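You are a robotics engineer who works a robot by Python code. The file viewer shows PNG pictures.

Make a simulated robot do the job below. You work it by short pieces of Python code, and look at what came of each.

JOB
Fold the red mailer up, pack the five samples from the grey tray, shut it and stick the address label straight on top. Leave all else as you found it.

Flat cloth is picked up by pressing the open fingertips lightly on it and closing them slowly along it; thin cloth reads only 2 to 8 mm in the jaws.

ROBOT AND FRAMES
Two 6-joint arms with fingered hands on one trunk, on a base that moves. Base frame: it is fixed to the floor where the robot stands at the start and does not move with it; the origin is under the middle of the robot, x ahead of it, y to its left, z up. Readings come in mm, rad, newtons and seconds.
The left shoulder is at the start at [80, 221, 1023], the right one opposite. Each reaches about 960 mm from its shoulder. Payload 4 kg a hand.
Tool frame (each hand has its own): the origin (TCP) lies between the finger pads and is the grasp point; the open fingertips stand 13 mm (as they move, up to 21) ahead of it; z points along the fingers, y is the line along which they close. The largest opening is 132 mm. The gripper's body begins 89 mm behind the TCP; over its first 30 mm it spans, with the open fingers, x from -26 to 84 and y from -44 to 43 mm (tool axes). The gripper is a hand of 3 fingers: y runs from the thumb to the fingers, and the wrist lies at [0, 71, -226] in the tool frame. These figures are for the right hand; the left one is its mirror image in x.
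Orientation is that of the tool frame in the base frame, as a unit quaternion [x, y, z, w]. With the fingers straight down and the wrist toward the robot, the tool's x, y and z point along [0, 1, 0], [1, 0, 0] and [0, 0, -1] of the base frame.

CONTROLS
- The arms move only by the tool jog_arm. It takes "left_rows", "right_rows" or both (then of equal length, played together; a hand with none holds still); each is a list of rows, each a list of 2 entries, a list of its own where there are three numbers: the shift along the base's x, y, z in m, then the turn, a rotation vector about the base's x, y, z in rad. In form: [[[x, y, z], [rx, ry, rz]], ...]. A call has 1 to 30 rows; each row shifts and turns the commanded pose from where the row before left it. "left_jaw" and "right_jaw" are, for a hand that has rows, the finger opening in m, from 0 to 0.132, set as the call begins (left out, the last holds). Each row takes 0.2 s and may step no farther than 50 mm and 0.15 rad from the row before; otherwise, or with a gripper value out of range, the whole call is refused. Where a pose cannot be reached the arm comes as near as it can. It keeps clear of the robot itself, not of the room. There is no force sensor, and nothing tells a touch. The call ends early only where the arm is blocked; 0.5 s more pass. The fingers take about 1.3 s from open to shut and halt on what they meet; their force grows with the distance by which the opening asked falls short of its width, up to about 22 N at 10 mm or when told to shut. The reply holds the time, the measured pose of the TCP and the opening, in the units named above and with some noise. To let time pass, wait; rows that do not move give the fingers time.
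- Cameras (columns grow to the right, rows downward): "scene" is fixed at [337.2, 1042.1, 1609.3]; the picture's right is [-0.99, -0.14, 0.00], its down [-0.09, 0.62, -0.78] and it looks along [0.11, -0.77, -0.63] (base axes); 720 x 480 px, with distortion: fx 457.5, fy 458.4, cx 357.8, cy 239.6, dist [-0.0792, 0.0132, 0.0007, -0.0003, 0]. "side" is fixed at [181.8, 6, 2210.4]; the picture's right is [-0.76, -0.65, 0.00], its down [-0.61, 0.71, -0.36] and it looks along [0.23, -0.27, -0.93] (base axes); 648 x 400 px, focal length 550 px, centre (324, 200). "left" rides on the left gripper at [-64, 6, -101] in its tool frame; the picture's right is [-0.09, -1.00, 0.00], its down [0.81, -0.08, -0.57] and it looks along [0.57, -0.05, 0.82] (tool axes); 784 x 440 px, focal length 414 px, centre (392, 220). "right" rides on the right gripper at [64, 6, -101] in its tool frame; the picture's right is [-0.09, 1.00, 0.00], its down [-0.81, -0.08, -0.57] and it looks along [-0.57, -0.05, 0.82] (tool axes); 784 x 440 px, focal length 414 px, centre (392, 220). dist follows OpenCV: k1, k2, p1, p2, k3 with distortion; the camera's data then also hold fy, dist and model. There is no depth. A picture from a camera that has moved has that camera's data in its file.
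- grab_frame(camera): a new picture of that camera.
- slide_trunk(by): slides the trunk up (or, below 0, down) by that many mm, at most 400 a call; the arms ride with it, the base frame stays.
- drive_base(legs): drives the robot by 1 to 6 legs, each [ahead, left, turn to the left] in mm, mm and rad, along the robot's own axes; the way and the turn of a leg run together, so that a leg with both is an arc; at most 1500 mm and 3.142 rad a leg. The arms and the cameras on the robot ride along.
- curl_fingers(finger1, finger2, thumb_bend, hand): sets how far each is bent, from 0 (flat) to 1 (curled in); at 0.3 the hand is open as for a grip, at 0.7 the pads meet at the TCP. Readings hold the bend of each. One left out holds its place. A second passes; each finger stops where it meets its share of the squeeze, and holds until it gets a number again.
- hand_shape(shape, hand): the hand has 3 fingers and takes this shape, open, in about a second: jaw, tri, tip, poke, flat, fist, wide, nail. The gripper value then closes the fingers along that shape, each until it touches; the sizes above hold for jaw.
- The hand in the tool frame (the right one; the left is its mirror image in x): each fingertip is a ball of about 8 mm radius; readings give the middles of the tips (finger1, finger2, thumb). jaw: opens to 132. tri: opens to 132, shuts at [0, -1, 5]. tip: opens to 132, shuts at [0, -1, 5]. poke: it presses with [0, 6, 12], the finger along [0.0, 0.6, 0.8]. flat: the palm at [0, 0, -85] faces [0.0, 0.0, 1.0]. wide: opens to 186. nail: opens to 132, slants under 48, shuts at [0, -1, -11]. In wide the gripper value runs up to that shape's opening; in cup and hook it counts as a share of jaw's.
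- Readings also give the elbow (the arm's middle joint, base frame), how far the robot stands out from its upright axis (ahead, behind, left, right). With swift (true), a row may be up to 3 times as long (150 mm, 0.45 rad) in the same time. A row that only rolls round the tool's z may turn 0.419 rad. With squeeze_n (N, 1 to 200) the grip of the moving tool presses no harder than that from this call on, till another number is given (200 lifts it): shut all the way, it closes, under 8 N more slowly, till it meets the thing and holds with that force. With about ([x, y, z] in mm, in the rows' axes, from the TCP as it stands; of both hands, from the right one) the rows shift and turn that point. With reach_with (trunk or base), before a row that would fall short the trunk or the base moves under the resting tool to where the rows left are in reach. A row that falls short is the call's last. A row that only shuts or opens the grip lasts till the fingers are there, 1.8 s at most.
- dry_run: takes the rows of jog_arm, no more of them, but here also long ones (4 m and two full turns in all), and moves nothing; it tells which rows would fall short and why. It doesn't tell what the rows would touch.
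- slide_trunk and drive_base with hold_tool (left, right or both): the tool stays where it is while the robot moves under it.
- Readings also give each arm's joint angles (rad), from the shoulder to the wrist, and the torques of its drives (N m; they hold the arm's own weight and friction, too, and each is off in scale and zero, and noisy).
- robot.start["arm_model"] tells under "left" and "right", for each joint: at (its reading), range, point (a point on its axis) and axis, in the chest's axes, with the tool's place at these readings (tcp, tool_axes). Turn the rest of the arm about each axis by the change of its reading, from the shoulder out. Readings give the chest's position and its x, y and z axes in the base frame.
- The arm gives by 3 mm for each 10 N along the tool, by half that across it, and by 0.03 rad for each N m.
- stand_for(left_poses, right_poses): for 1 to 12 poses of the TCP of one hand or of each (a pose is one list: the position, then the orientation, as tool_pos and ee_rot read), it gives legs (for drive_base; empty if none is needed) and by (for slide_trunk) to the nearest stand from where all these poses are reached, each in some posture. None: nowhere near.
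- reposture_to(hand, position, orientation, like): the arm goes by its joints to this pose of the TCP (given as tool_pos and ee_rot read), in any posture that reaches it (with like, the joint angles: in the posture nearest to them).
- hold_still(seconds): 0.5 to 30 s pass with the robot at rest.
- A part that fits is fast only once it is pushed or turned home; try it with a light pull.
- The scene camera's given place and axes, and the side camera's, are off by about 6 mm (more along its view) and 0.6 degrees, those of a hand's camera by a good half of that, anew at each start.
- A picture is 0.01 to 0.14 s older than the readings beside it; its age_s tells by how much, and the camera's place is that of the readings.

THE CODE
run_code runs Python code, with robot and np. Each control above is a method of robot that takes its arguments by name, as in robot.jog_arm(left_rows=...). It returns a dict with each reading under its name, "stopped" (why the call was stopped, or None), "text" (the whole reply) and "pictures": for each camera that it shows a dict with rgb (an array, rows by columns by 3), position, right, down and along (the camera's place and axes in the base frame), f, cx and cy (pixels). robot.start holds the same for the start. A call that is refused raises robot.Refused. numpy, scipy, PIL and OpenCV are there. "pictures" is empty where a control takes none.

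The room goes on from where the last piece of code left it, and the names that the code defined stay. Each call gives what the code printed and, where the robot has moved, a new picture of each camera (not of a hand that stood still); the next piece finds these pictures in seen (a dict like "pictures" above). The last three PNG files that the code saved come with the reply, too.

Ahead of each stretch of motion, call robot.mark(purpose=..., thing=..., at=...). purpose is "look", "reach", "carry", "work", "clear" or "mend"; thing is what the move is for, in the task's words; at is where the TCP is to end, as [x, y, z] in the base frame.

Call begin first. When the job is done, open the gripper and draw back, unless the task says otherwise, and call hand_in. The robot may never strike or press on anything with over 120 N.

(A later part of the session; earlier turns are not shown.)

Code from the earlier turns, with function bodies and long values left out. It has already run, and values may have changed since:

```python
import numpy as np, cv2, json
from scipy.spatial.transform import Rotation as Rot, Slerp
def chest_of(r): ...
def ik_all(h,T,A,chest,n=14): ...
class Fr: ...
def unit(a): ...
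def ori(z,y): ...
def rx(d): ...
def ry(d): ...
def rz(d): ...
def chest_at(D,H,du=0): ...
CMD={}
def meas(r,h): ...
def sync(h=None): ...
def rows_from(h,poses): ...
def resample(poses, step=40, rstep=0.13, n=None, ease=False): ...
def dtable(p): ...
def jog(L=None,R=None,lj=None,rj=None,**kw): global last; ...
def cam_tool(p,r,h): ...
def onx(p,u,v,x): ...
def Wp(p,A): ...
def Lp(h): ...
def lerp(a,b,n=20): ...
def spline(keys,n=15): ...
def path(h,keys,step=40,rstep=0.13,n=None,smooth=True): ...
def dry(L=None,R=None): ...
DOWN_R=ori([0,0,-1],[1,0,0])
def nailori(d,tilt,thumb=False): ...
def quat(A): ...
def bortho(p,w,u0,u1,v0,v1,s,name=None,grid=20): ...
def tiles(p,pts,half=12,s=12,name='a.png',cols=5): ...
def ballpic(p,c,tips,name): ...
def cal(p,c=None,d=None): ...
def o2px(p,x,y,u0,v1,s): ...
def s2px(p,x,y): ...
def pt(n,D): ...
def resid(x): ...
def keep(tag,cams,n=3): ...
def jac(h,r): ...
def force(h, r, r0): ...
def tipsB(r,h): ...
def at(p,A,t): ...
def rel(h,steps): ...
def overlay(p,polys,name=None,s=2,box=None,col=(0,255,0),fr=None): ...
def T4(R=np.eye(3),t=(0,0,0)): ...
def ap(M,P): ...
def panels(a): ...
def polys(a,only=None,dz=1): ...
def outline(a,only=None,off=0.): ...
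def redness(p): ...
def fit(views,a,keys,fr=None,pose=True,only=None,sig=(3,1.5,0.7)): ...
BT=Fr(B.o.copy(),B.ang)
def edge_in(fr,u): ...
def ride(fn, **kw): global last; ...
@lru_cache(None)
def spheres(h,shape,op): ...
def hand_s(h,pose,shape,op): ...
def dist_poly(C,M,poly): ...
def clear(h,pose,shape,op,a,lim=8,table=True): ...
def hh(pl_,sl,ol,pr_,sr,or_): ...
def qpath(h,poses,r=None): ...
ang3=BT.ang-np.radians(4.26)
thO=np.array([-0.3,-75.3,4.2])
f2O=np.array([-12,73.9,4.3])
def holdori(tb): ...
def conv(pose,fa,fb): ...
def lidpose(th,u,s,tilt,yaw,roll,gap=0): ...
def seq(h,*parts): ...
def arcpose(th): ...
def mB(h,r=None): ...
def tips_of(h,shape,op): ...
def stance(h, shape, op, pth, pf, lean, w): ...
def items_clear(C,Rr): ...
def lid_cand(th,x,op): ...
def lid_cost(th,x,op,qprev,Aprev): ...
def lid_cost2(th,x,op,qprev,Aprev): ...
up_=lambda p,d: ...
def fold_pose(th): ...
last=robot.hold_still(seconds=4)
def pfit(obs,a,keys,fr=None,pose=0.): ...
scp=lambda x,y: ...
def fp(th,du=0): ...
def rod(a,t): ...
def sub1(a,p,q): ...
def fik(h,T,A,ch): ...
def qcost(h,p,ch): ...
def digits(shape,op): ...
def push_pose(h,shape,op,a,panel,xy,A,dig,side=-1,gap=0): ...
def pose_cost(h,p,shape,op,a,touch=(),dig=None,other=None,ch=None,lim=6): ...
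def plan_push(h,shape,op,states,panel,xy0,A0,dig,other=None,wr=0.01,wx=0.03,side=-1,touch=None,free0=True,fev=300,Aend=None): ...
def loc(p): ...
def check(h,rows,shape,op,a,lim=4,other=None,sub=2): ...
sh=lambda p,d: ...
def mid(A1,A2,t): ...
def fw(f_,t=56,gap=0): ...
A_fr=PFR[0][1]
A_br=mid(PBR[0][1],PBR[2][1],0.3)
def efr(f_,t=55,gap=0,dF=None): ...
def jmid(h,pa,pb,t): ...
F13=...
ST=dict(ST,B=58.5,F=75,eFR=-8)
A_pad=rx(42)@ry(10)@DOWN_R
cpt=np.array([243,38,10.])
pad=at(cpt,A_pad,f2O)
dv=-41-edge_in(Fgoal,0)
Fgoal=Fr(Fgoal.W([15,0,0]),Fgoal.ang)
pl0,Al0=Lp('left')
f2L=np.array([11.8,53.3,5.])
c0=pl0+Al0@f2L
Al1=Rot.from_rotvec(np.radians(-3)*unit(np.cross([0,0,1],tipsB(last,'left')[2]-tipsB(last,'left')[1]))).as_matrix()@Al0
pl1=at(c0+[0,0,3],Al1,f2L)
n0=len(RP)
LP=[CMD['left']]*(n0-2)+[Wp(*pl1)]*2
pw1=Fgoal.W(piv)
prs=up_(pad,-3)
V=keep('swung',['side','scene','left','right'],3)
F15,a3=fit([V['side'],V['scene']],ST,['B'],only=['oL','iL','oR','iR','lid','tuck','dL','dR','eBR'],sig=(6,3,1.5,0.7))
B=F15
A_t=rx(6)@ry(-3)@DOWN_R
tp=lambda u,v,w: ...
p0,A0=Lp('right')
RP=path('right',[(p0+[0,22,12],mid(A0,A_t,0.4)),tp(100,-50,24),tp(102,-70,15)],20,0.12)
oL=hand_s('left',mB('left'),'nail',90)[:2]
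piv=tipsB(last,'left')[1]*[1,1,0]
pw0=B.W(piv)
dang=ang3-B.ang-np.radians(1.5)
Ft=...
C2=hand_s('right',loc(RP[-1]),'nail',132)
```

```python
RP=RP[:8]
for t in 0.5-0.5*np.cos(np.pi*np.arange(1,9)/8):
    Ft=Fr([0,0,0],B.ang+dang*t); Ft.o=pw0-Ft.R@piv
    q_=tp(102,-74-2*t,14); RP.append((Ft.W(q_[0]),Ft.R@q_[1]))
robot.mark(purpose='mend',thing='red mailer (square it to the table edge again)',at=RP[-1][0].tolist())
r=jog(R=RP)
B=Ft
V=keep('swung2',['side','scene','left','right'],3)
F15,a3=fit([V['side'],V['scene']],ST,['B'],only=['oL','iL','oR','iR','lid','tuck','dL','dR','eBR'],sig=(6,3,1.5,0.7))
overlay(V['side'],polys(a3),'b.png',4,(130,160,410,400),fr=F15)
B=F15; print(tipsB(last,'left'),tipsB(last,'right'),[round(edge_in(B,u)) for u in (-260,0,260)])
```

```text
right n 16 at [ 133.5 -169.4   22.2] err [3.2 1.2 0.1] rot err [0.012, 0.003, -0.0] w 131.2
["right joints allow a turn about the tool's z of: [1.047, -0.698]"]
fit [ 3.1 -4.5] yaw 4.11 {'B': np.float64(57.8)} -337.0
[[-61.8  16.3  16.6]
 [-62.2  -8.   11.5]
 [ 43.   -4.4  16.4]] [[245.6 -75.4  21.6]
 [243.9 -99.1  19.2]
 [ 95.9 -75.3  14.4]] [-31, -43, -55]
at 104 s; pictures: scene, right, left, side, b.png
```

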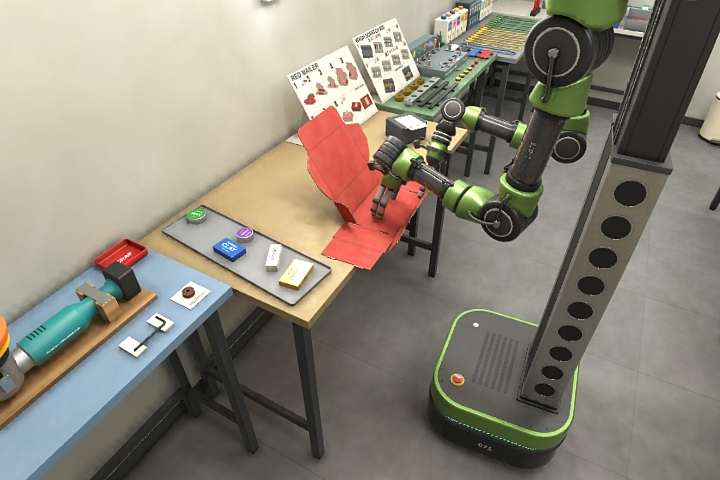

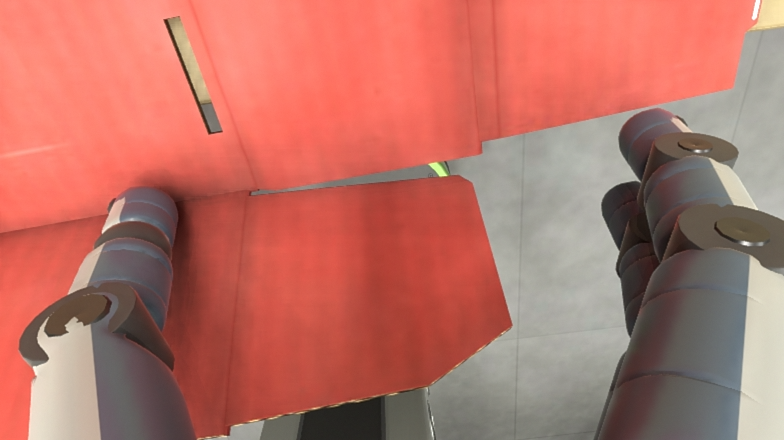

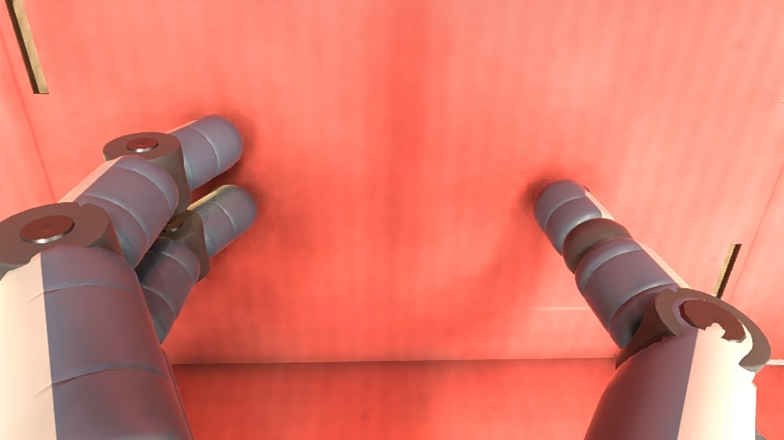

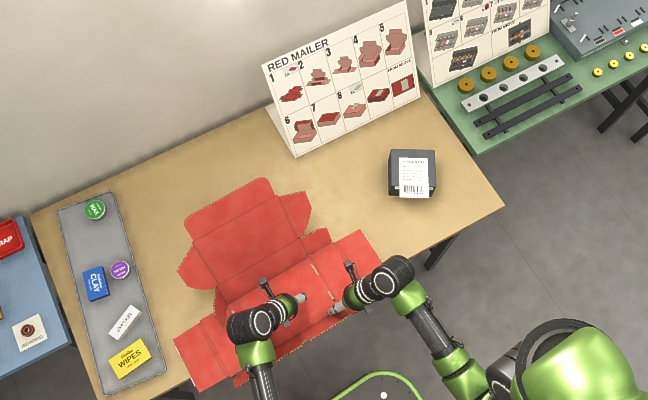

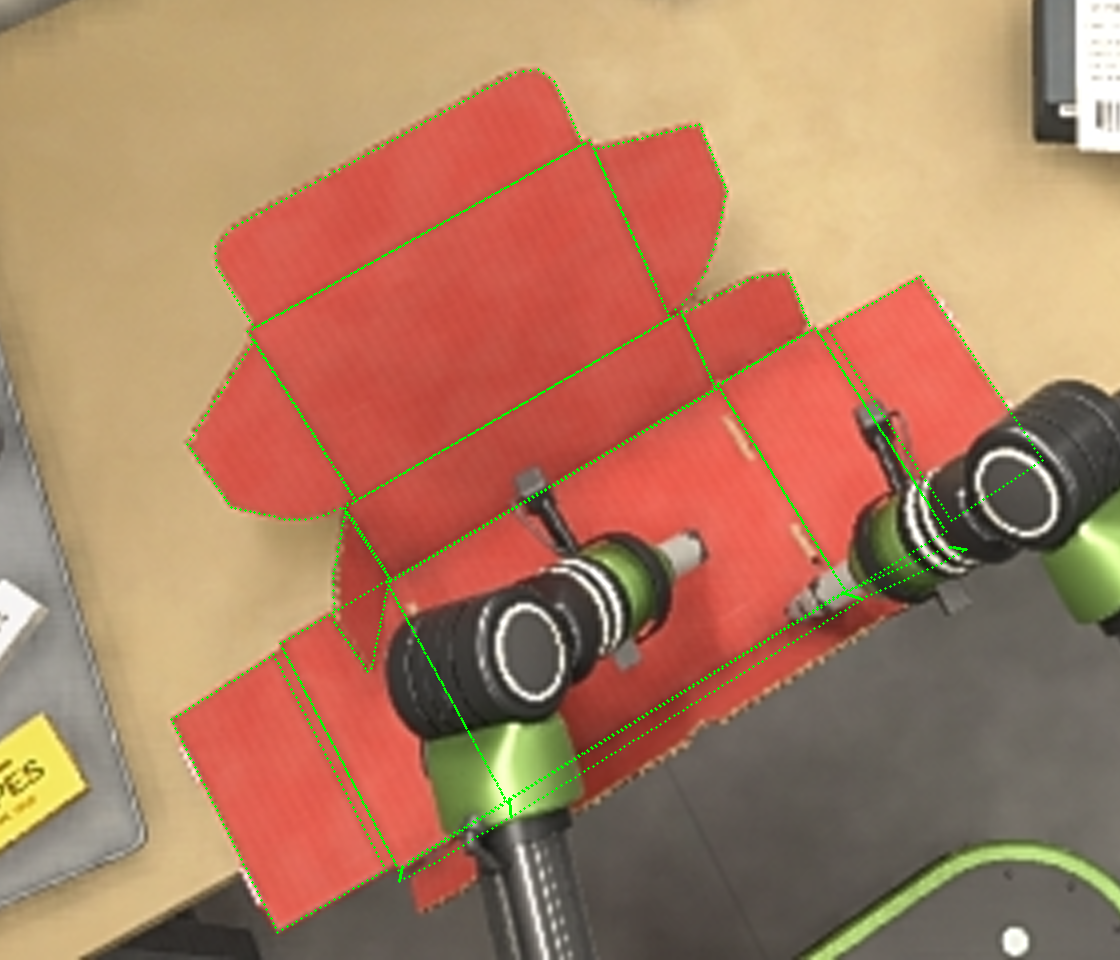

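```python
ST=dict(ST,B=58,F=72,eFR=-8)
p0,A0=Lp('right')
pre=sh(efr(-8,gap=14),[22,0,6])
RP=path('right',[(p0+[0,14,14],A0),(p0+[8,10,62],mid(A0,A_fr,0.45)),(np.array([196,-84,98.]),mid(A0,A_fr,0.9))],24,0.13)
check('right',RP,'nail',132,ST,lim=10)
hL=stance('left','nail',90,(4,12),(-102,12),-12,12.5)
pl0,Al0=Lp('left')
LP=seq('left',[CMD['left']]*2,[Wp(pl0+[0,0,8],Al0)],lambda:path('left',[up_(hL,7)],22,0.1),[Wp(*up_(hL,d)) for d in (0,-3.5,-5.5)])
print(len(LP),len(RP))
robot.mark(purpose='reach',thing='red mailer (front-right ear)',at=RP[-1][0].tolist())
if dry(LP,RP): r=jog(LP,RP)
V=keep('preFR',['side','scene','left','right'],3)
F15,a3=fit([V['side'],V['scene']],ST,['B'],only=['oL','iL','oR','iR','lid','tuck','dL','dR','eBR'],sig=(3,1.5,0.7))
overlay(V['right'],polys(a3),'a.png',2,fr=F15)
```

```text
0 [169. -70.  38.] [ -1 -12 116  37 -92 101]    {'thm/F+': 9, 'thd/F+': 6, 'thT/F+': 6}
1 [171. -70.  52.] [  4 -12 117  44 -95 101]    {}
2 [173. -72.  68.] [  9 -12 117  52 -97 101]    {}
3 [175. -74.  81.] [ 14 -11 117  59 -99 102]    {}
4 [178. -75.  87.] [  19  -11  115   66 -101  102]    {}
5 [183. -78.  93.] [  23  -11  112   73 -102  103]    {}
6 [189. -81.  97.] [  28  -11  109   79 -104  103]    {}
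7 [196. -84.  98.] [  32  -10  105   85 -105  103]    {}
8 8
dry: every row is in reach
left n 8 at [-49.3  17.1  17.7] err [0.4 0.1 5.2] rot err [-0.0, -0.006, 0.0] w 89.5
right n 8 at [197.  -82.3  96. ] err [ 1.   1.7 -2. ] rot err [0.007, -0.004, 0.001] w 130.5
["left joints allow a turn about the tool's z of: [0.873, -1.222]", "right joints allow a turn about the tool's z of: [1.222, -0.175]"]
fit [-0.2  0.2] yaw -0.01 {'B': np.float64(57.8)} -352.9
at 106 s; pictures: scene, right, left, side, a.png
```

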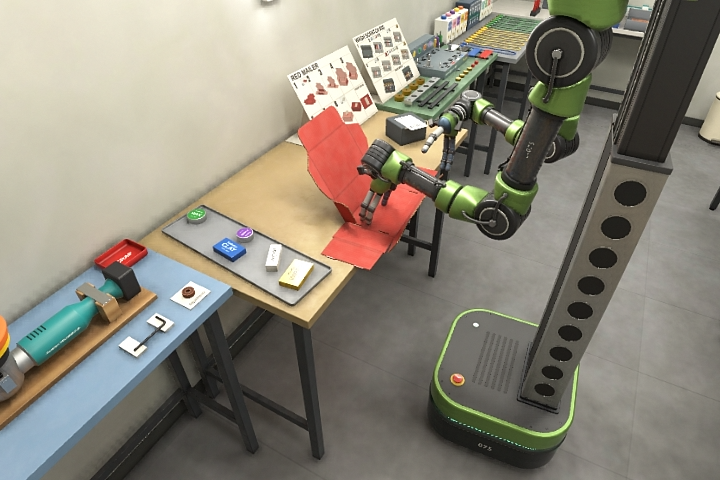

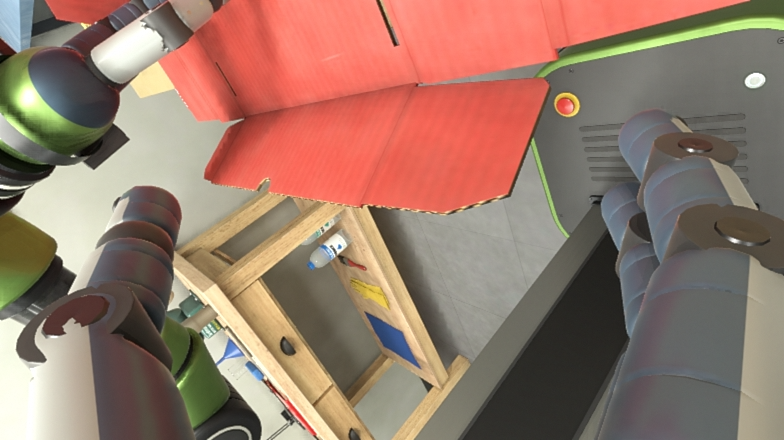

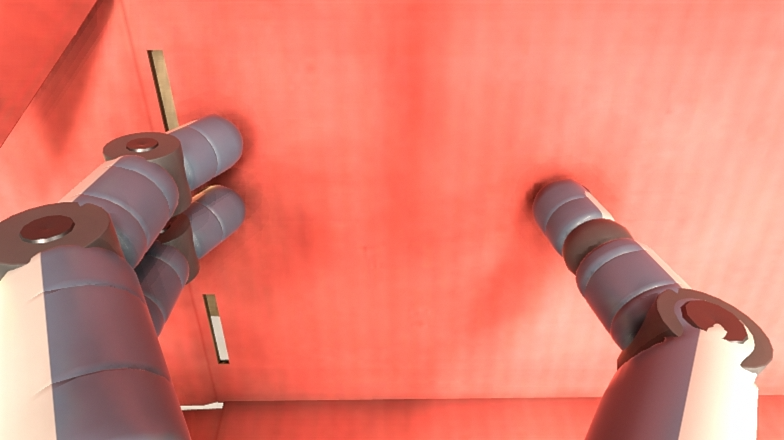

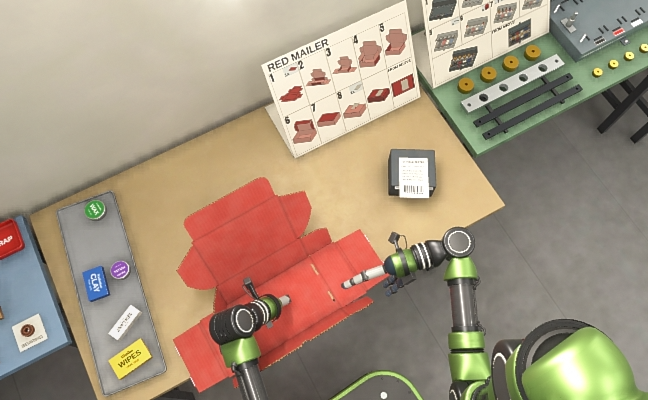

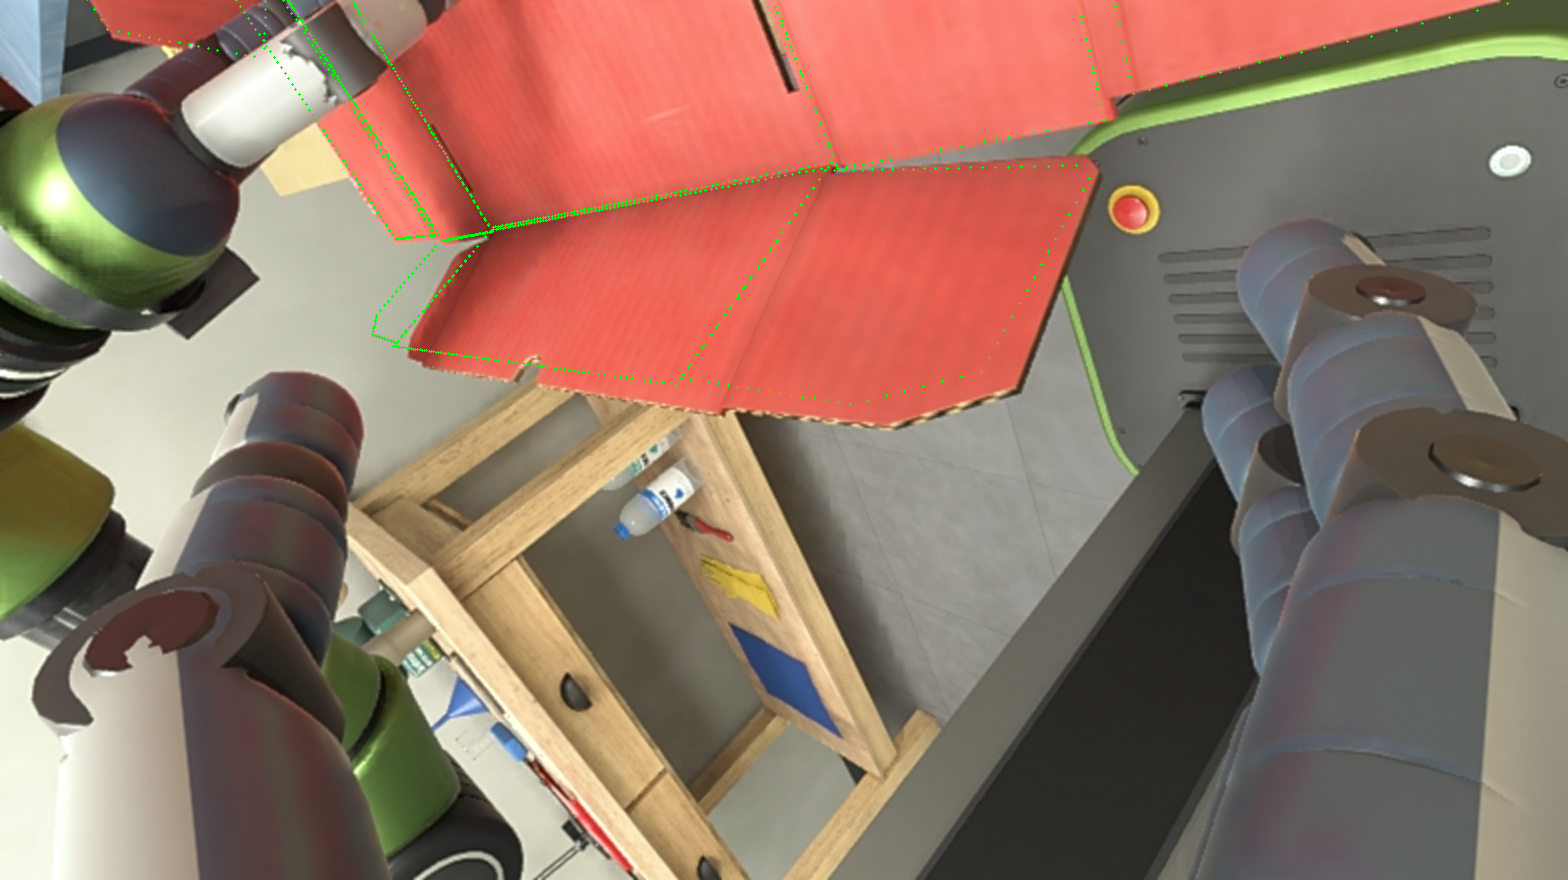

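```python
V=keep('c2a',['side','scene','left','right'])
from PIL import Image
Image.fromarray(V['right']['rgb'].astype(np.uint8)).save('r.png')
overlay(V['side'],polys(ST),'s.png',3,(130,60,520,380),fr=B)
overlay(V['scene'],polys(ST),'c.png',3,(170,120,500,340),fr=B)
```

```text
at 106 s; pictures: r.png, s.png, c.png
```

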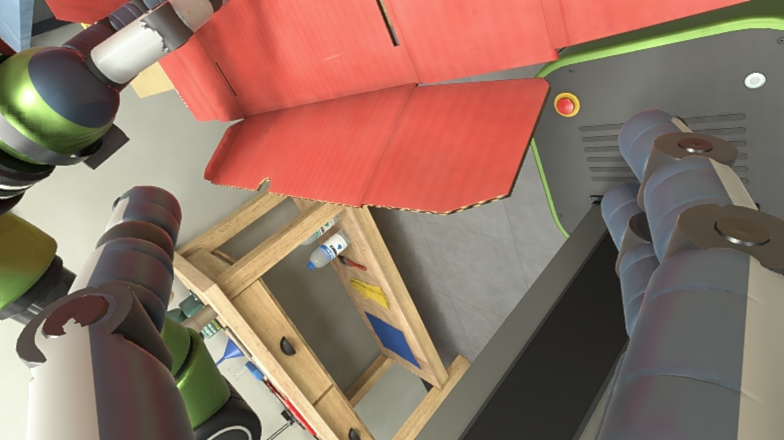

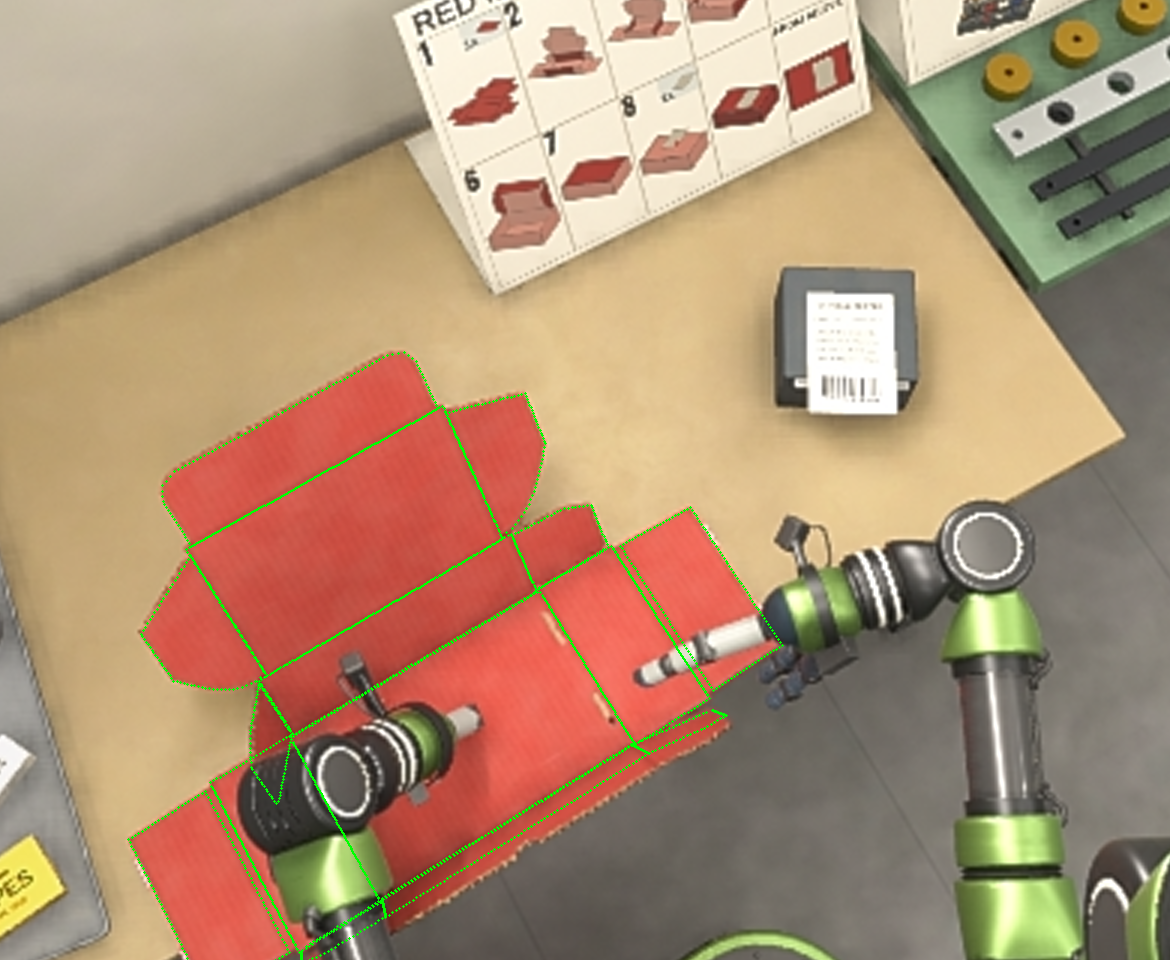

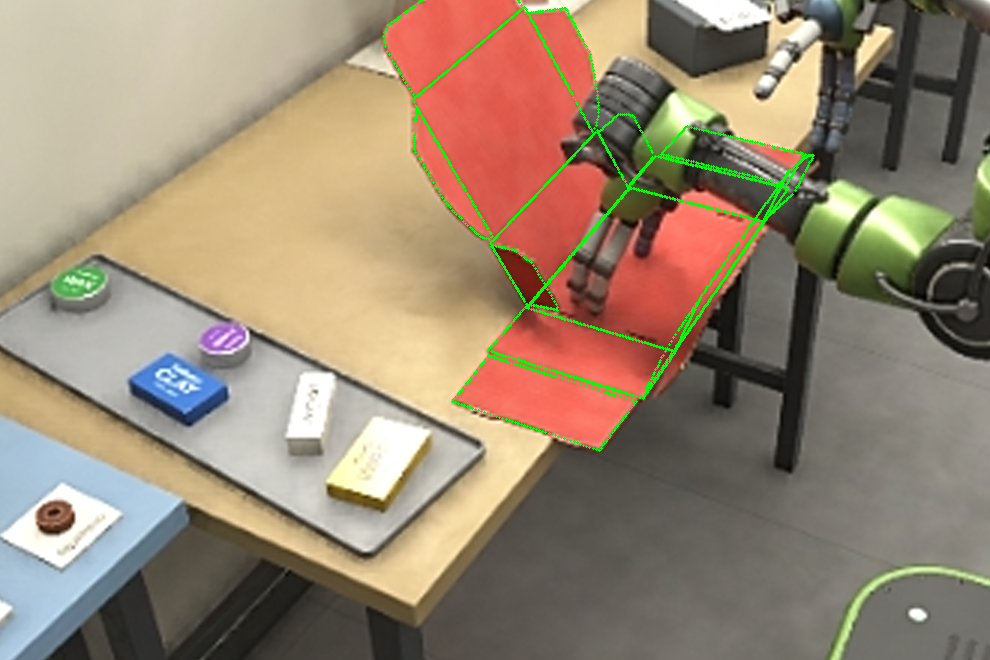

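```python
obs=[(V['right'],'F',(-121.3,75),(362,207)),(V['right'],'eFR',(57,74.5),(510,195)),(V['right'],'eFR',(69.8,51),(446,213)),(V['right'],'eFR',(7,74.5),(549,84))]
F_,a_=pfit(obs,ST,['F','eFR'],pose=0.3)
F2,a2=fit([V['side'],V['right']],dict(ST,F=a_['F'],eFR=a_['eFR']),['F','eFR'],pose=False,only=['F','eFR','eFL'])
overlay(V['right'],polys(a2),'r.png',2,None,fr=B)
overlay(V['side'],polys(a2),'s.png',3,(130,160,520,400),fr=B)
```

```text
pfit [0.1 0.1 0.1] {'F': 60.2, 'eFR': -6.4} [-0.3  0.9 -1.2  0.3 -0.   1.1 -0.5  0.4]
fit [-0.2  4.6] yaw -0.57 {'F': np.float64(62.5), 'eFR': np.float64(-5.8)} -108.8
at 106 s; pictures: r.png, s.png
```

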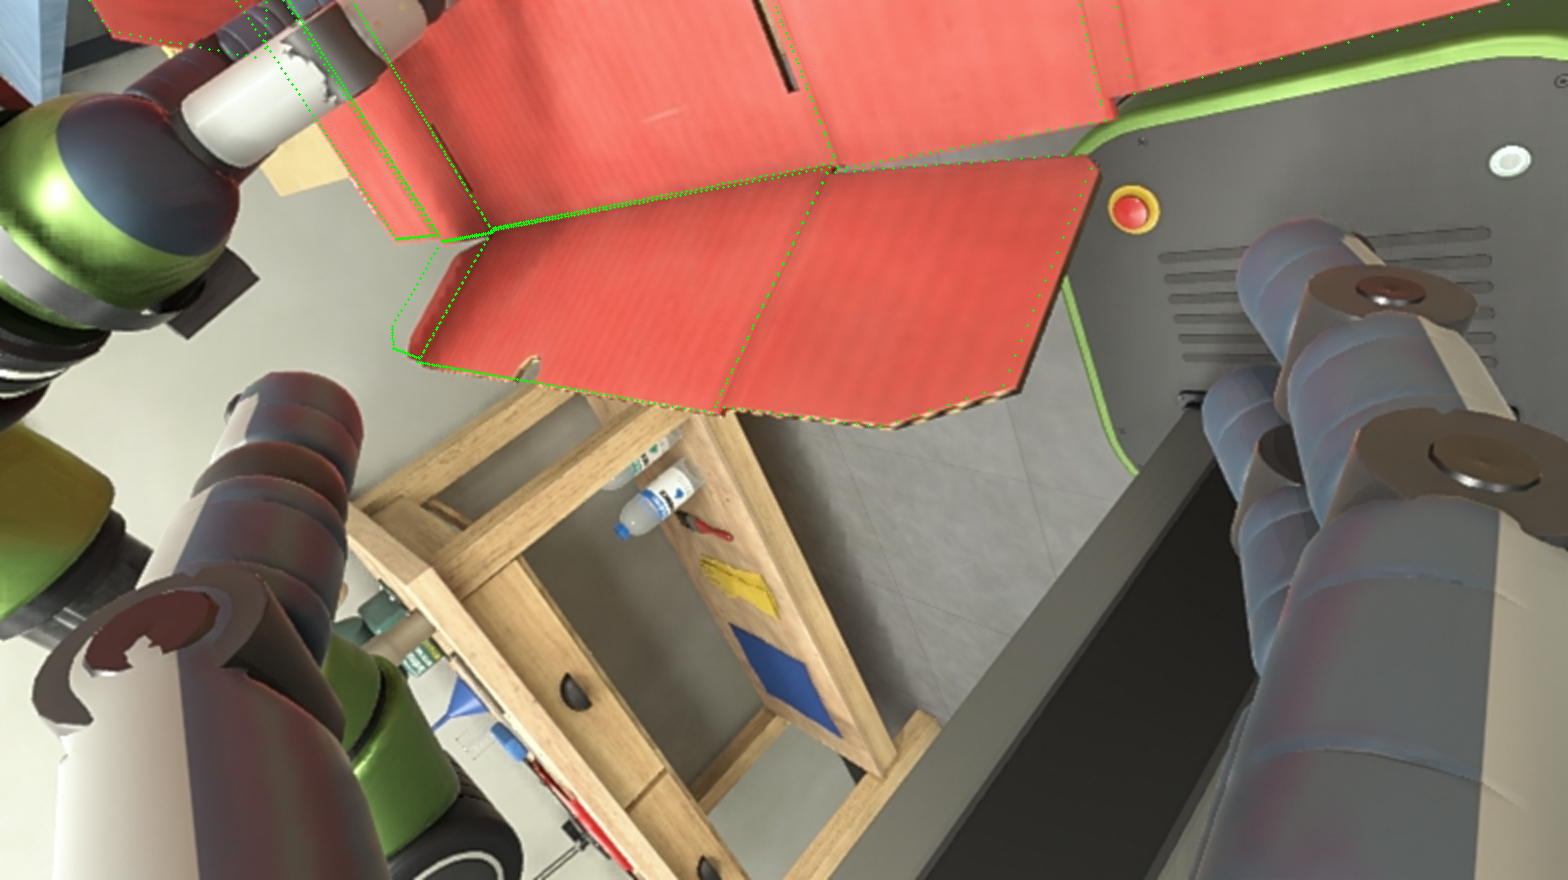

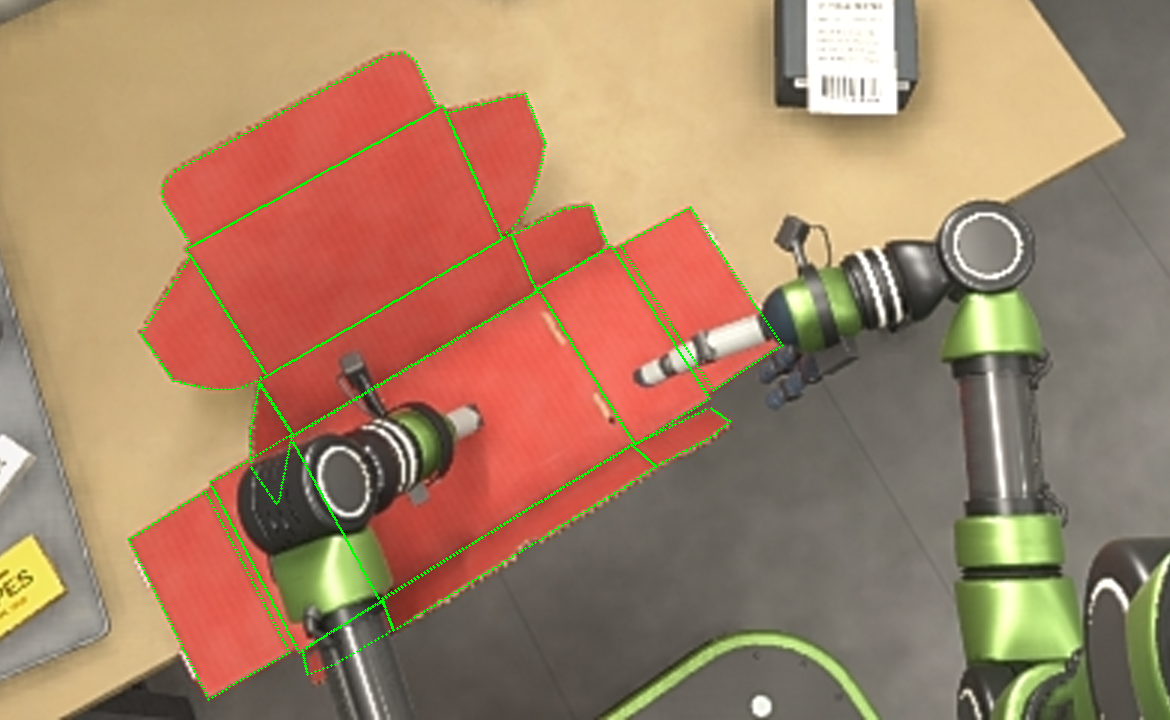

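```python
ST.update(F=61,eFR=-6)
F3,a3=pfit([(V['right'],'eFL',(-57,74.5),(204.5,178)),(V['right'],'eFL',(-7,74.5),(230,125)),(V['side'],'eFL',(-57,74.5),(130+314/3,160+683/3))],ST,['eFL'],pose=0.05)
def efr(f_,t=55,gap=0,dF=None,s=42,A=None): return push_pose('right','nail',52,dict(ST,F=61+(7*np.cos(np.radians(f_))*(f_>0) if dF is None else dF),eFR=f_),'eFR',(s,t),A_fr if A is None else A,'f',gap=gap)
print(Lp('right'))
ch=chest_of(last)
LH=hand_s('left',Lp('left'),'nail',90)
for f_ in (-6,10,30,50,70,90,110,125,138):
    p=efr(f_); a=dict(ST,F=61+7*np.cos(np.radians(f_))*(f_>0),eFR=f_)
    print(f_,p[0].round(),fik('right',*Wp(*p),ch)[0].round(),hh(Lp('left'),'nail',90,p,'nail',52),clear('right',p,'nail',52,a,lim=10))
p=efr(-6,gap=14); print(p[0],clear('right',p,'nail',52,ST,lim=25))
p=efr(-6,t=95,gap=16); print(p[0],clear('right',p,'nail',52,ST,lim=25))
print(np.array(tips_of('right','nail',132))@Lp('right')[1].T+Lp('right')[0]); print(np.array(tips_of('right','nail',52))@Lp('right')[1].T+Lp('right')[0])
print(ap(panels(ST)['eFR'][0],panels(ST)['eFR'][1]).round())
```

```text
pfit [ 0. -0.  0.] {'eFL': -8.2} [ 2.3 -7.2 -1.3  3.4  0.4  1.1]
(array([196., -84.,  98.]), array([[ 0.27,  0.66, -0.7 ],
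       [ 0.95, -0.31,  0.08],
       [-0.16, -0.68, -0.71]]))
-6 [ 148. -108.   46.] [ 27. -15.  98.  88. -99.  94.] (137, 'thm', 'thT') {'f1m/eFR-': 6, 'f1d/eFR-': 1, 'f1T/eFR-': 0}
10 [152. -90.  57.] [ 27. -13.  98.  88. -98.  96.] (132, 'thm', 'thT') {'f1d/eFR-': 3, 'f1T/eFR-': 0}
30 [150. -70.  65.] [ 25. -11.  97.  88. -96.  98.] (123, 'thm', 'thT') {'f1d/eFR-': 5, 'f1T/eFR-': 0}
50 [140. -53.  73.] [ 22.  -9.  97.  89. -94. 100.] (110, 'thm', 'thT') {'f1d/eFR-': 6, 'f1T/eFR-': 0, 'f2T/eFR-': 7}
70 [122. -42.  80.] [ 18.  -8.  97.  89. -90. 101.] (94, 'thp', 'thT') {'f1d/eFR-': 7, 'f1T/eFR-': 0, 'f2d/eFR-': 6, 'f2T/eFR-': 0}
90 [107. -39.  84.] [ 16.  -8.  98.  89. -87. 102.] (82, 'thp', 'thT') {'f1T/eFR-': 7, 'f2d/eFR-': 6, 'f2T/eFR-': 0}
110 [ 90. -40.  86.] [ 13.  -9.  99.  89. -84. 102.] (68, 'thp', 'thT') {'f2d/eFR-': 5, 'f2T/eFR-': 0}
125 [ 77. -44.  86.] [ 10. -10. 100.  89. -82. 102.] (58, 'thp', 'thT') {'f2d/eFR-': 3, 'f2T/eFR-': 0}
138 [ 66. -50.  84.] [  8. -11. 100.  89. -80. 101.] (49, 'palm', 'thd') {'f2d/eFR-': 2, 'f2T/eFR-': 0}
[ 146.48 -120.28   39.56] {'thd/F+': 9, 'thT/F+': 5, 'f1m/eFR-': 18, 'f1d/eFR-': 15, 'f1T/eFR-': 14, 'thd/eFR+': 6, 'thT/eFR+': 0}
[ 186.05 -125.68   36.57] {'thd/eFR+': 7, 'thT/eFR+': 0}
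[[ 245.21  -95.28   42.12]
 [ 238.63 -118.02   46.07]
 [ 143.56  -60.44  146.32]]
[[ 227.54  -83.86   78.43]
 [ 220.96 -106.6    82.38]
 [ 178.93  -73.83  128.12]]
[[ 121.  -81.    4.]
 [ 121. -115.   65.]
 [ 172. -118.   59.]
 [ 195. -114.   47.]
 [ 195.  -89.    3.]
 [ 191.  -87.    0.]]
at 106 s; pictures: none, as the robot has not moved
```

```python
ST['eFL']=-8
OP=64
def efr(f_,t=55,gap=0,dF=None,s=42,A=None): return push_pose('right','nail',OP,dict(ST,F=61+(7*np.cos(np.radians(f_))*(f_>0) if dF is None else dF),eFR=f_),'eFR',(s,t),A_fr if A is None else A,'f',gap=gap)
k1=efr(-6,t=104,gap=12,s=46); k2=efr(-6,t=58,gap=9,s=44)
appr=path('right',[k1,k2],step=30)
check('right',appr,'nail',OP,ST,lim=12)
print('open 132 at first rows'); check('right',appr[:2],'nail',110,ST,lim=12)
def ebr(f_,t=55,gap=0,s=40,A=None,op=40): return push_pose('right','nail',op,dict(ST,B=58+8*np.cos(np.radians(f_))*(f_>0),eBR=f_),'eBR',(-s,t),A_br if A is None else A,'f',gap=gap)
for f_ in (0,10,30,50,70,90,110,125,138):
    p=ebr(f_); a=dict(ST,B=58+8*np.cos(np.radians(f_))*(f_>0),eBR=f_,eFR=61)
    print(f_,p[0].round(),fik('right',*Wp(*p),ch)[0].round(),hh(Lp('left'),'nail',90,p,'nail',40),clear('right',p,'nail',40,a,lim=12))
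for t,g in ((55,8),(75,10),(100,10)):
    p=ebr(0,t=t,gap=g); print(t,g,p[0].round(),clear('right',p,'nail',40,ST,lim=15))
```

```text
0 [ 200. -102.   77.] [  35  -12  102   85 -107   99]    {}
1 [ 200. -118.   55.] [  37  -13   98   85 -109   95]    {}
2 [ 177. -123.   49.] [  34  -15   98   87 -106   94]    {}
3 [ 150. -116.   51.] [  28  -16   99   87 -100   95]    {'f1T/eFR-': 9, 'f1m/eFR-': 11, 'f1d/eFR-': 9}
open 132 at first rows
0 [ 200. -102.   77.] [  35  -12  102   85 -107   99]    {}
1 [ 200. -118.   55.] [  37  -13   98   85 -109   95]    {}
0 [149. 109.  39.] [  16.   18.   58.   84. -101.   54.] (134, 'thm', 'thm') {'f2m/eBR-': 2, 'f2d/eBR-': 1, 'f2T/eBR-': 0, 'thT/eBR+': 9, 'f2m/table': 11, 'f2d/table': 9}
10 [151.  98.  47.] [  17.   16.   64.   84. -102.   56.] (131, 'thm', 'thm') {'f2m/eBR-': 6, 'f2d/eBR-': 2, 'f2T/eBR-': 0, 'thT/eBR+': 10}
30 [150.  79.  55.] [  17.   12.   70.   85. -102.   59.] (123, 'thm', 'thd') {'f2d/eBR-': 4, 'f2T/eBR-': 0}
50 [141.  63.  64.] [  16.    9.   76.   85. -102.   62.] (111, 'thm', 'thT') {'f1T/eBR-': 10, 'f2d/eBR-': 5, 'f2T/eBR-': 0}
70 [124.  52.  72.] [  15.    6.   81.   86. -100.   64.] (95, 'thm', 'thT') {'f1d/eBR-': 12, 'f1T/eBR-': 5, 'f2d/eBR-': 6, 'f2T/eBR-': 0}
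90 [103.  49.  76.] [ 12.   5.  83.  86. -98.  65.] (78, 'thm', 'thT') {'f1d/eBR-': 7, 'f1T/eBR-': 0, 'f2d/eBR-': 6, 'f2T/eBR-': 0}
110 [86. 52. 78.] [  9.   5.  83.  86. -95.  66.] (66, 'thp', 'thT') {'f1d/eBR-': 6, 'f1T/eBR-': 0, 'f2d/eBR-': 10, 'f2T/eBR-': 4}
125 [73. 56. 77.] [  7.   5.  82.  86. -93.  65.] (59, 'thp', 'thT') {'f1d/eBR-': 4, 'f1T/eBR-': 0, 'f2d/eBR-': 11, 'f2T/eBR-': 7}
138 [62. 62. 74.] [  6.   6.  81.  86. -92.  65.] (53, 'palm', 'thm') {'f1d/eBR-': 3, 'f1T/eBR-': 0, 'f2d/eBR-': 12, 'f2T/eBR-': 9}
55 8 [149. 116.  35.] {'thd/B+': 12, 'thT/B+': 10, 'f2m/eBR-': 9, 'f2d/eBR-': 9, 'f2T/eBR-': 8, 'thd/eBR+': 6, 'thT/eBR+': 1, 'thd/dR+': 13, 'thT/dR+': 13, 'f1d/table': 14, 'f2m/table': 6, 'f2d/table': 5, 'f2T/table': 10}
75 10 [169. 118.  33.] {'f2d/eBR-': 12, 'f2T/eBR-': 10, 'thd/eBR+': 4, 'thT/eBR+': -1, 'f1m/table': 15, 'f1d/table': 13, 'f2m/table': 5, 'f2d/table': 4, 'f2T/table': 9}
100 10 [194. 118.  33.] {'thd/eBR+': 4, 'thT/eBR+': -1, 'f1m/table': 15, 'f1d/table': 13, 'f2m/table': 5, 'f2d/table': 4, 'f2T/table': 9}
at 106 s; pictures: none, as the robot has not moved
```

```python
arc=[efr(f_) for f_ in (5,25,45,65,85,103,120,135)]
rows=appr+[Wp(*p) for p in arc]
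robot.mark(purpose='work',thing='front-right ear of the red mailer',at=rows[-1][0].round().tolist())
r0=last
jog(R=rows,rj=OP)
print(force('right',last,r0),force('left',last,r0),tipsB(last,'right'))
V=keep('eFRfold',['side','scene','right'])
a=dict(ST,F=56,eFR=135)
overlay(V['right'],polys(a),'r.png',1.5,None,fr=B)
overlay(V['side'],polys(a),'s.png',3,(130,160,520,400),fr=B)
```

```text
right n 12 at [ 69.6 -45.9  90.4] err [ 1.3  0.8 -1.3] rot err [0.006, -0.006, -0.004] w 64.1
["right joints allow a turn about the tool's z of: [1.047, -1.047]"]
[-0.3  0.2  0.6] [ 1.1  0.8 -1.3] [[ 97.  -48.5  58.5]
 [ 91.2 -70.4  63.2]
 [ 45.8 -32.5 121. ]]
at 110 s; pictures: scene, right, left, side, r.png, s.png
```

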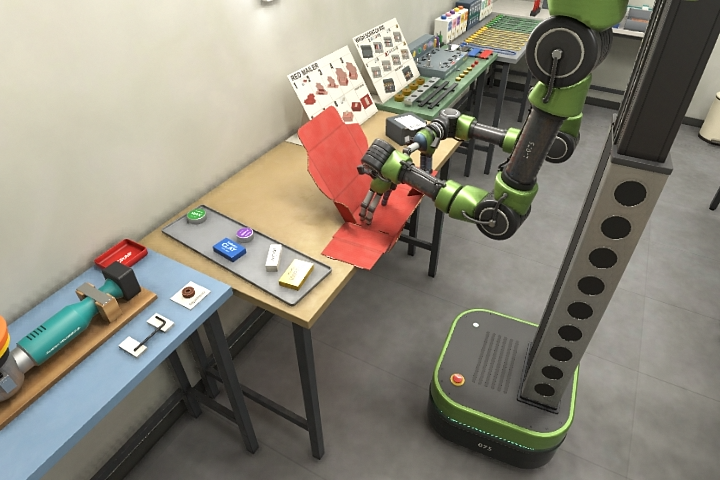

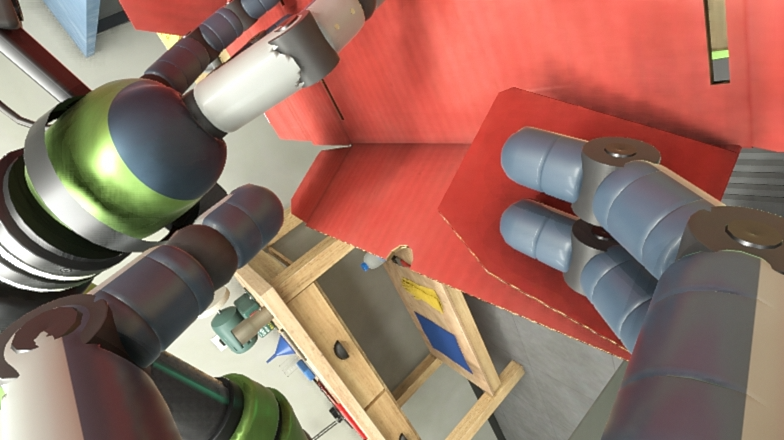

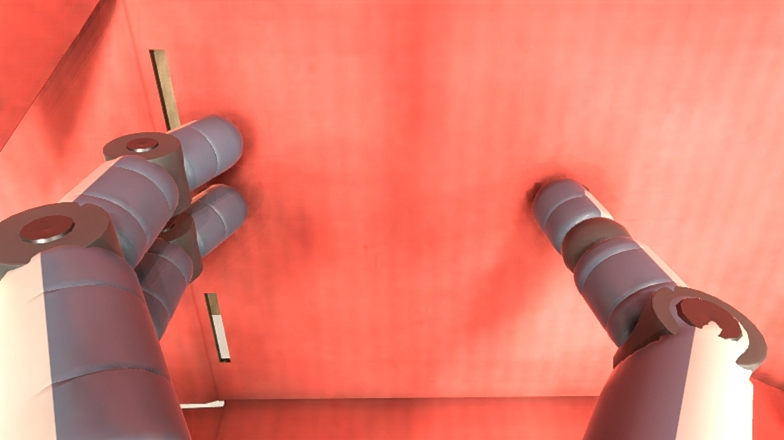

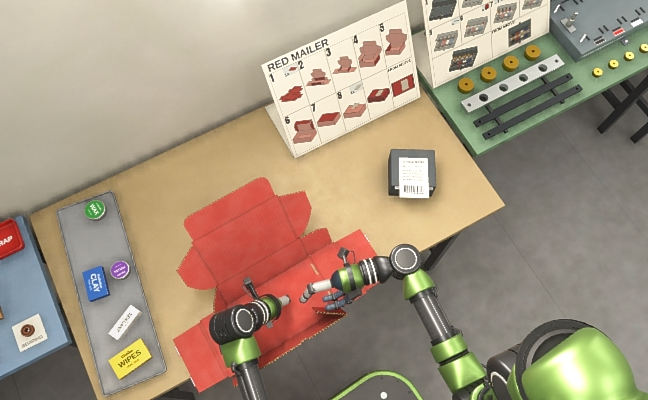

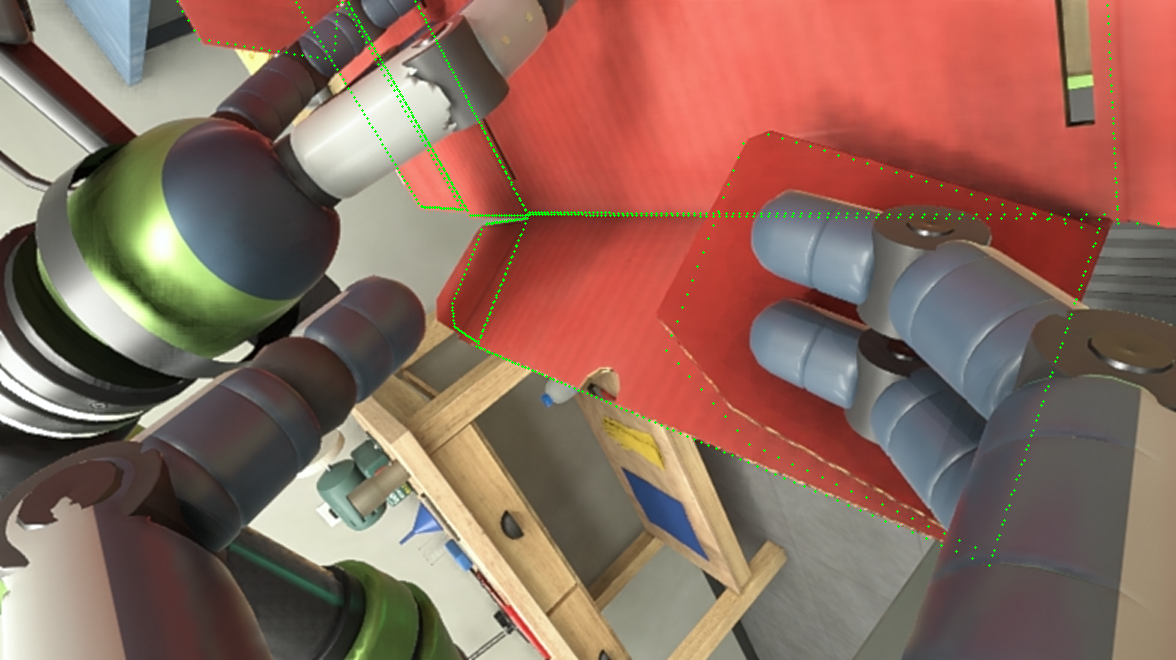

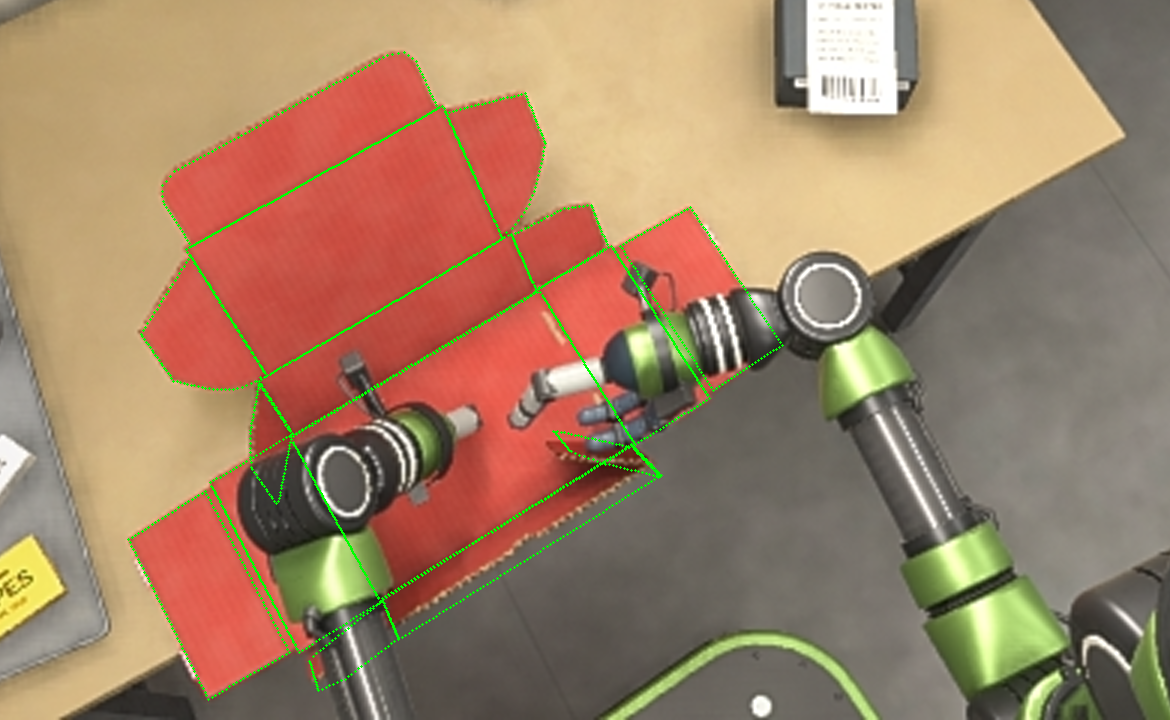

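```python
ST.update(F=63,eFR=62)
OPB=64
def ebr(f_,t=55,gap=0,s=42,A=None,op=None,dB=None): return push_pose('right','nail',op or OPB,dict(ST,B=58+(8*np.cos(np.radians(min(f_,85)))*(f_>0) if dB is None else dB),eBR=f_),'eBR',(-s,t),A_br if A is None else A,'f',gap=gap)
for f_ in (0,10,30,50,70,90,110,125,137):
    p=ebr(f_); a=dict(ST,B=58+8*np.cos(np.radians(min(f_,85)))*(f_>0),eBR=f_)
    print(f_,p[0].round(),fik('right',*Wp(*p),ch)[0].round(),hh(Lp('left'),'nail',90,p,'nail',OPB),clear('right',p,'nail',OPB,a,lim=12))
for t,g,s in ((55,8,46),(75,10,48),(104,11,50)):
    p=ebr(0,t=t,gap=g,s=s); print(t,g,p[0].round(),clear('right',p,'nail',OPB,ST,lim=18))
ret=[efr(112,s=52,dF=2),efr(85,s=75,dF=2)]
k3=(np.array([165,-10,125.]),mid(A_fr,A_br,0.35)); k4=(np.array([215,75,85.]),mid(A_fr,A_br,0.9))
k5=ebr(0,t=106,gap=11,s=50); k6=ebr(0,t=58,gap=8,s=47)
rows=path('right',ret+[k3,k4,k5,k6],step=36)
st=[dict(ST,eFR=e) for e in (115,90,70)]+[ST]*30
check('right',rows,'nail',OPB,st,lim=12)
```

```text
0 [146. 105.  53.] [  16.   17.   63.   84. -101.   57.] (125, 'thm', 'thT') {'f1m/eBR-': 7, 'f1d/eBR-': 10, 'f2m/eBR+': 3, 'f2m/eBR-': -3, 'f2d/eBR-': -4, 'f2T/eBR-': 0}
10 [148.  93.  61.] [  16.   14.   68.   85. -102.   59.] (121, 'thm', 'thT') {'f2m/eBR-': 1, 'f2d/eBR-': 0, 'f2T/eBR-': 0}
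30 [147.  75.  69.] [  17.   11.   74.   85. -102.   62.] (112, 'thm', 'thT') {'f2m/eBR-': 9, 'f2d/eBR-': 2, 'f2T/eBR-': 0}
50 [137.  59.  78.] [  16.    8.   80.   86. -102.   65.] (101, 'thm', 'thT') {'f1T/eBR-': 10, 'f2d/eBR-': 4, 'f2T/eBR-': 0}
70 [121.  48.  86.] [  14.    5.   84.   86. -100.   67.] (87, 'thp', 'thT') {'f1d/eBR-': 11, 'f1T/eBR-': 5, 'f2d/eBR-': 5, 'f2T/eBR-': 0}
90 [100.  44.  90.] [ 11.   4.  87.  87. -97.  68.] (71, 'thp', 'thT') {'f1d/eBR-': 6, 'f1T/eBR-': 0, 'f2d/eBR-': 6, 'f2T/eBR-': 0}
110 [83. 44. 90.] [  9.   3.  87.  87. -95.  68.] (57, 'thp', 'thT') {'f1d/eBR-': 6, 'f1T/eBR-': 0, 'f2d/eBR-': 10, 'f2T/eBR-': 5}
125 [70. 46. 89.] [  7.   4.  87.  87. -93.  68.] (49, 'thp', 'thT') {'f1d/eBR-': 5, 'f1T/eBR-': 0, 'f2T/eBR-': 8}
137 [60. 50. 86.] [  6.   4.  86.  87. -92.  67.] (43, 'palm', 'thd') {'f1d/eBR-': 5, 'f1T/eBR-': 0, 'f2T/eBR-': 10}
55 8 [146. 114.  52.] {'thT/B+': 15, 'f1m/eBR-': 15, 'f2m/eBR-': 2, 'f2d/eBR-': 4, 'f2T/eBR-': 8, 'thT/eBR+': 16, 'thT/lid+': 16, 'thT/dR+': 14, 'f2d/table': 15, 'f2T/table': 15}
75 10 [166. 117.  53.] {'f2d/eBR-': 10, 'f2T/eBR-': 10, 'thT/eBR+': 15, 'thd/dR+': 17, 'thT/dR+': 13, 'f2d/table': 16, 'f2T/table': 15}
104 11 [195. 119.  54.] {'thT/eBR+': 17, 'f2d/table': 17, 'f2T/table': 17}
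0 [ 96. -42. 107.] [ 13 -10 103  88 -85 105]    {'f1T/eFR-': 8, 'f2d/eFR-': -1, 'f2T/eFR-': -6}
1 [120. -47. 121.] [ 18 -10 105  89 -91 105]    {'f1T/eFR-': 8, 'f2d/eFR-': 8, 'f2T/eFR-': 2}
2 [147. -27. 124.] [ 21  -5 102  90 -96 100]    {'f2T/eFR-': 11}
3 [172.  -3. 124.] [  23   -1   97   90 -101   94]    {}
4 [194.  23. 115.] [  25    4   90   90 -105   86]    {}
5 [211.  49. 101.] [  26    9   81   88 -108   77]    {}
6 [214.  77.  84.] [  25   14   72   86 -109   66]    {}
7 [204. 103.  64.] [  22   19   62   84 -107   59]    {}
8 [183. 121.  53.] [  19   21   56   83 -104   54]    {}
9 [149. 115.  53.] [  16   18   61   84 -101   56]    {'f2d/eBR-': 5, 'f2T/eBR-': 8, 'f2m/eBR-': 4}
at 110 s; pictures: none, as the robot has not moved
```

```python
OPB=56
k5=ebr(0,t=106,gap=12,s=50); k6=ebr(0,t=62,gap=9,s=46)
rows=path('right',ret+[k3,k4,k5,k6],step=36)
check('right',rows[-3:],'nail',OPB,ST,lim=10) if False else None
print([clear('right',loc(p),'nail',OPB,ST,lim=10) for p in rows[-3:]])
arc=[ebr(8,t=58,s=44)]+[ebr(f_) for f_ in (28,48,68,87,105,121,135)]
robot.mark(purpose='reach',thing='back-right ear of the red mailer',at=rows[-1][0].round().tolist())
r0=last
jog(R=rows,rj=OPB)
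V=keep('preBR',['side','right'],n=2)
overlay(V['right'],polys(ST),'r.png',1.5,None,fr=B)
overlay(V['side'],polys(ST),'s.png',3,(130,160,520,400),fr=B)
```

```text
[{}, {'thT/eBR+': 8}, {'f2d/eBR-': 8, 'f2T/eBR-': 9, 'thT/eBR+': 10, 'thT/dR+': 10}]
right n 10 at [154.3 118.8  46.4] err [ 0.8  1.8 -0.4] rot err [0.009, 0.0, -0.004] w 56.0
["right joints allow a turn about the tool's z of: [1.745, -0.698]"]
at 112 s; pictures: scene, right, left, side, r.png, s.png
```

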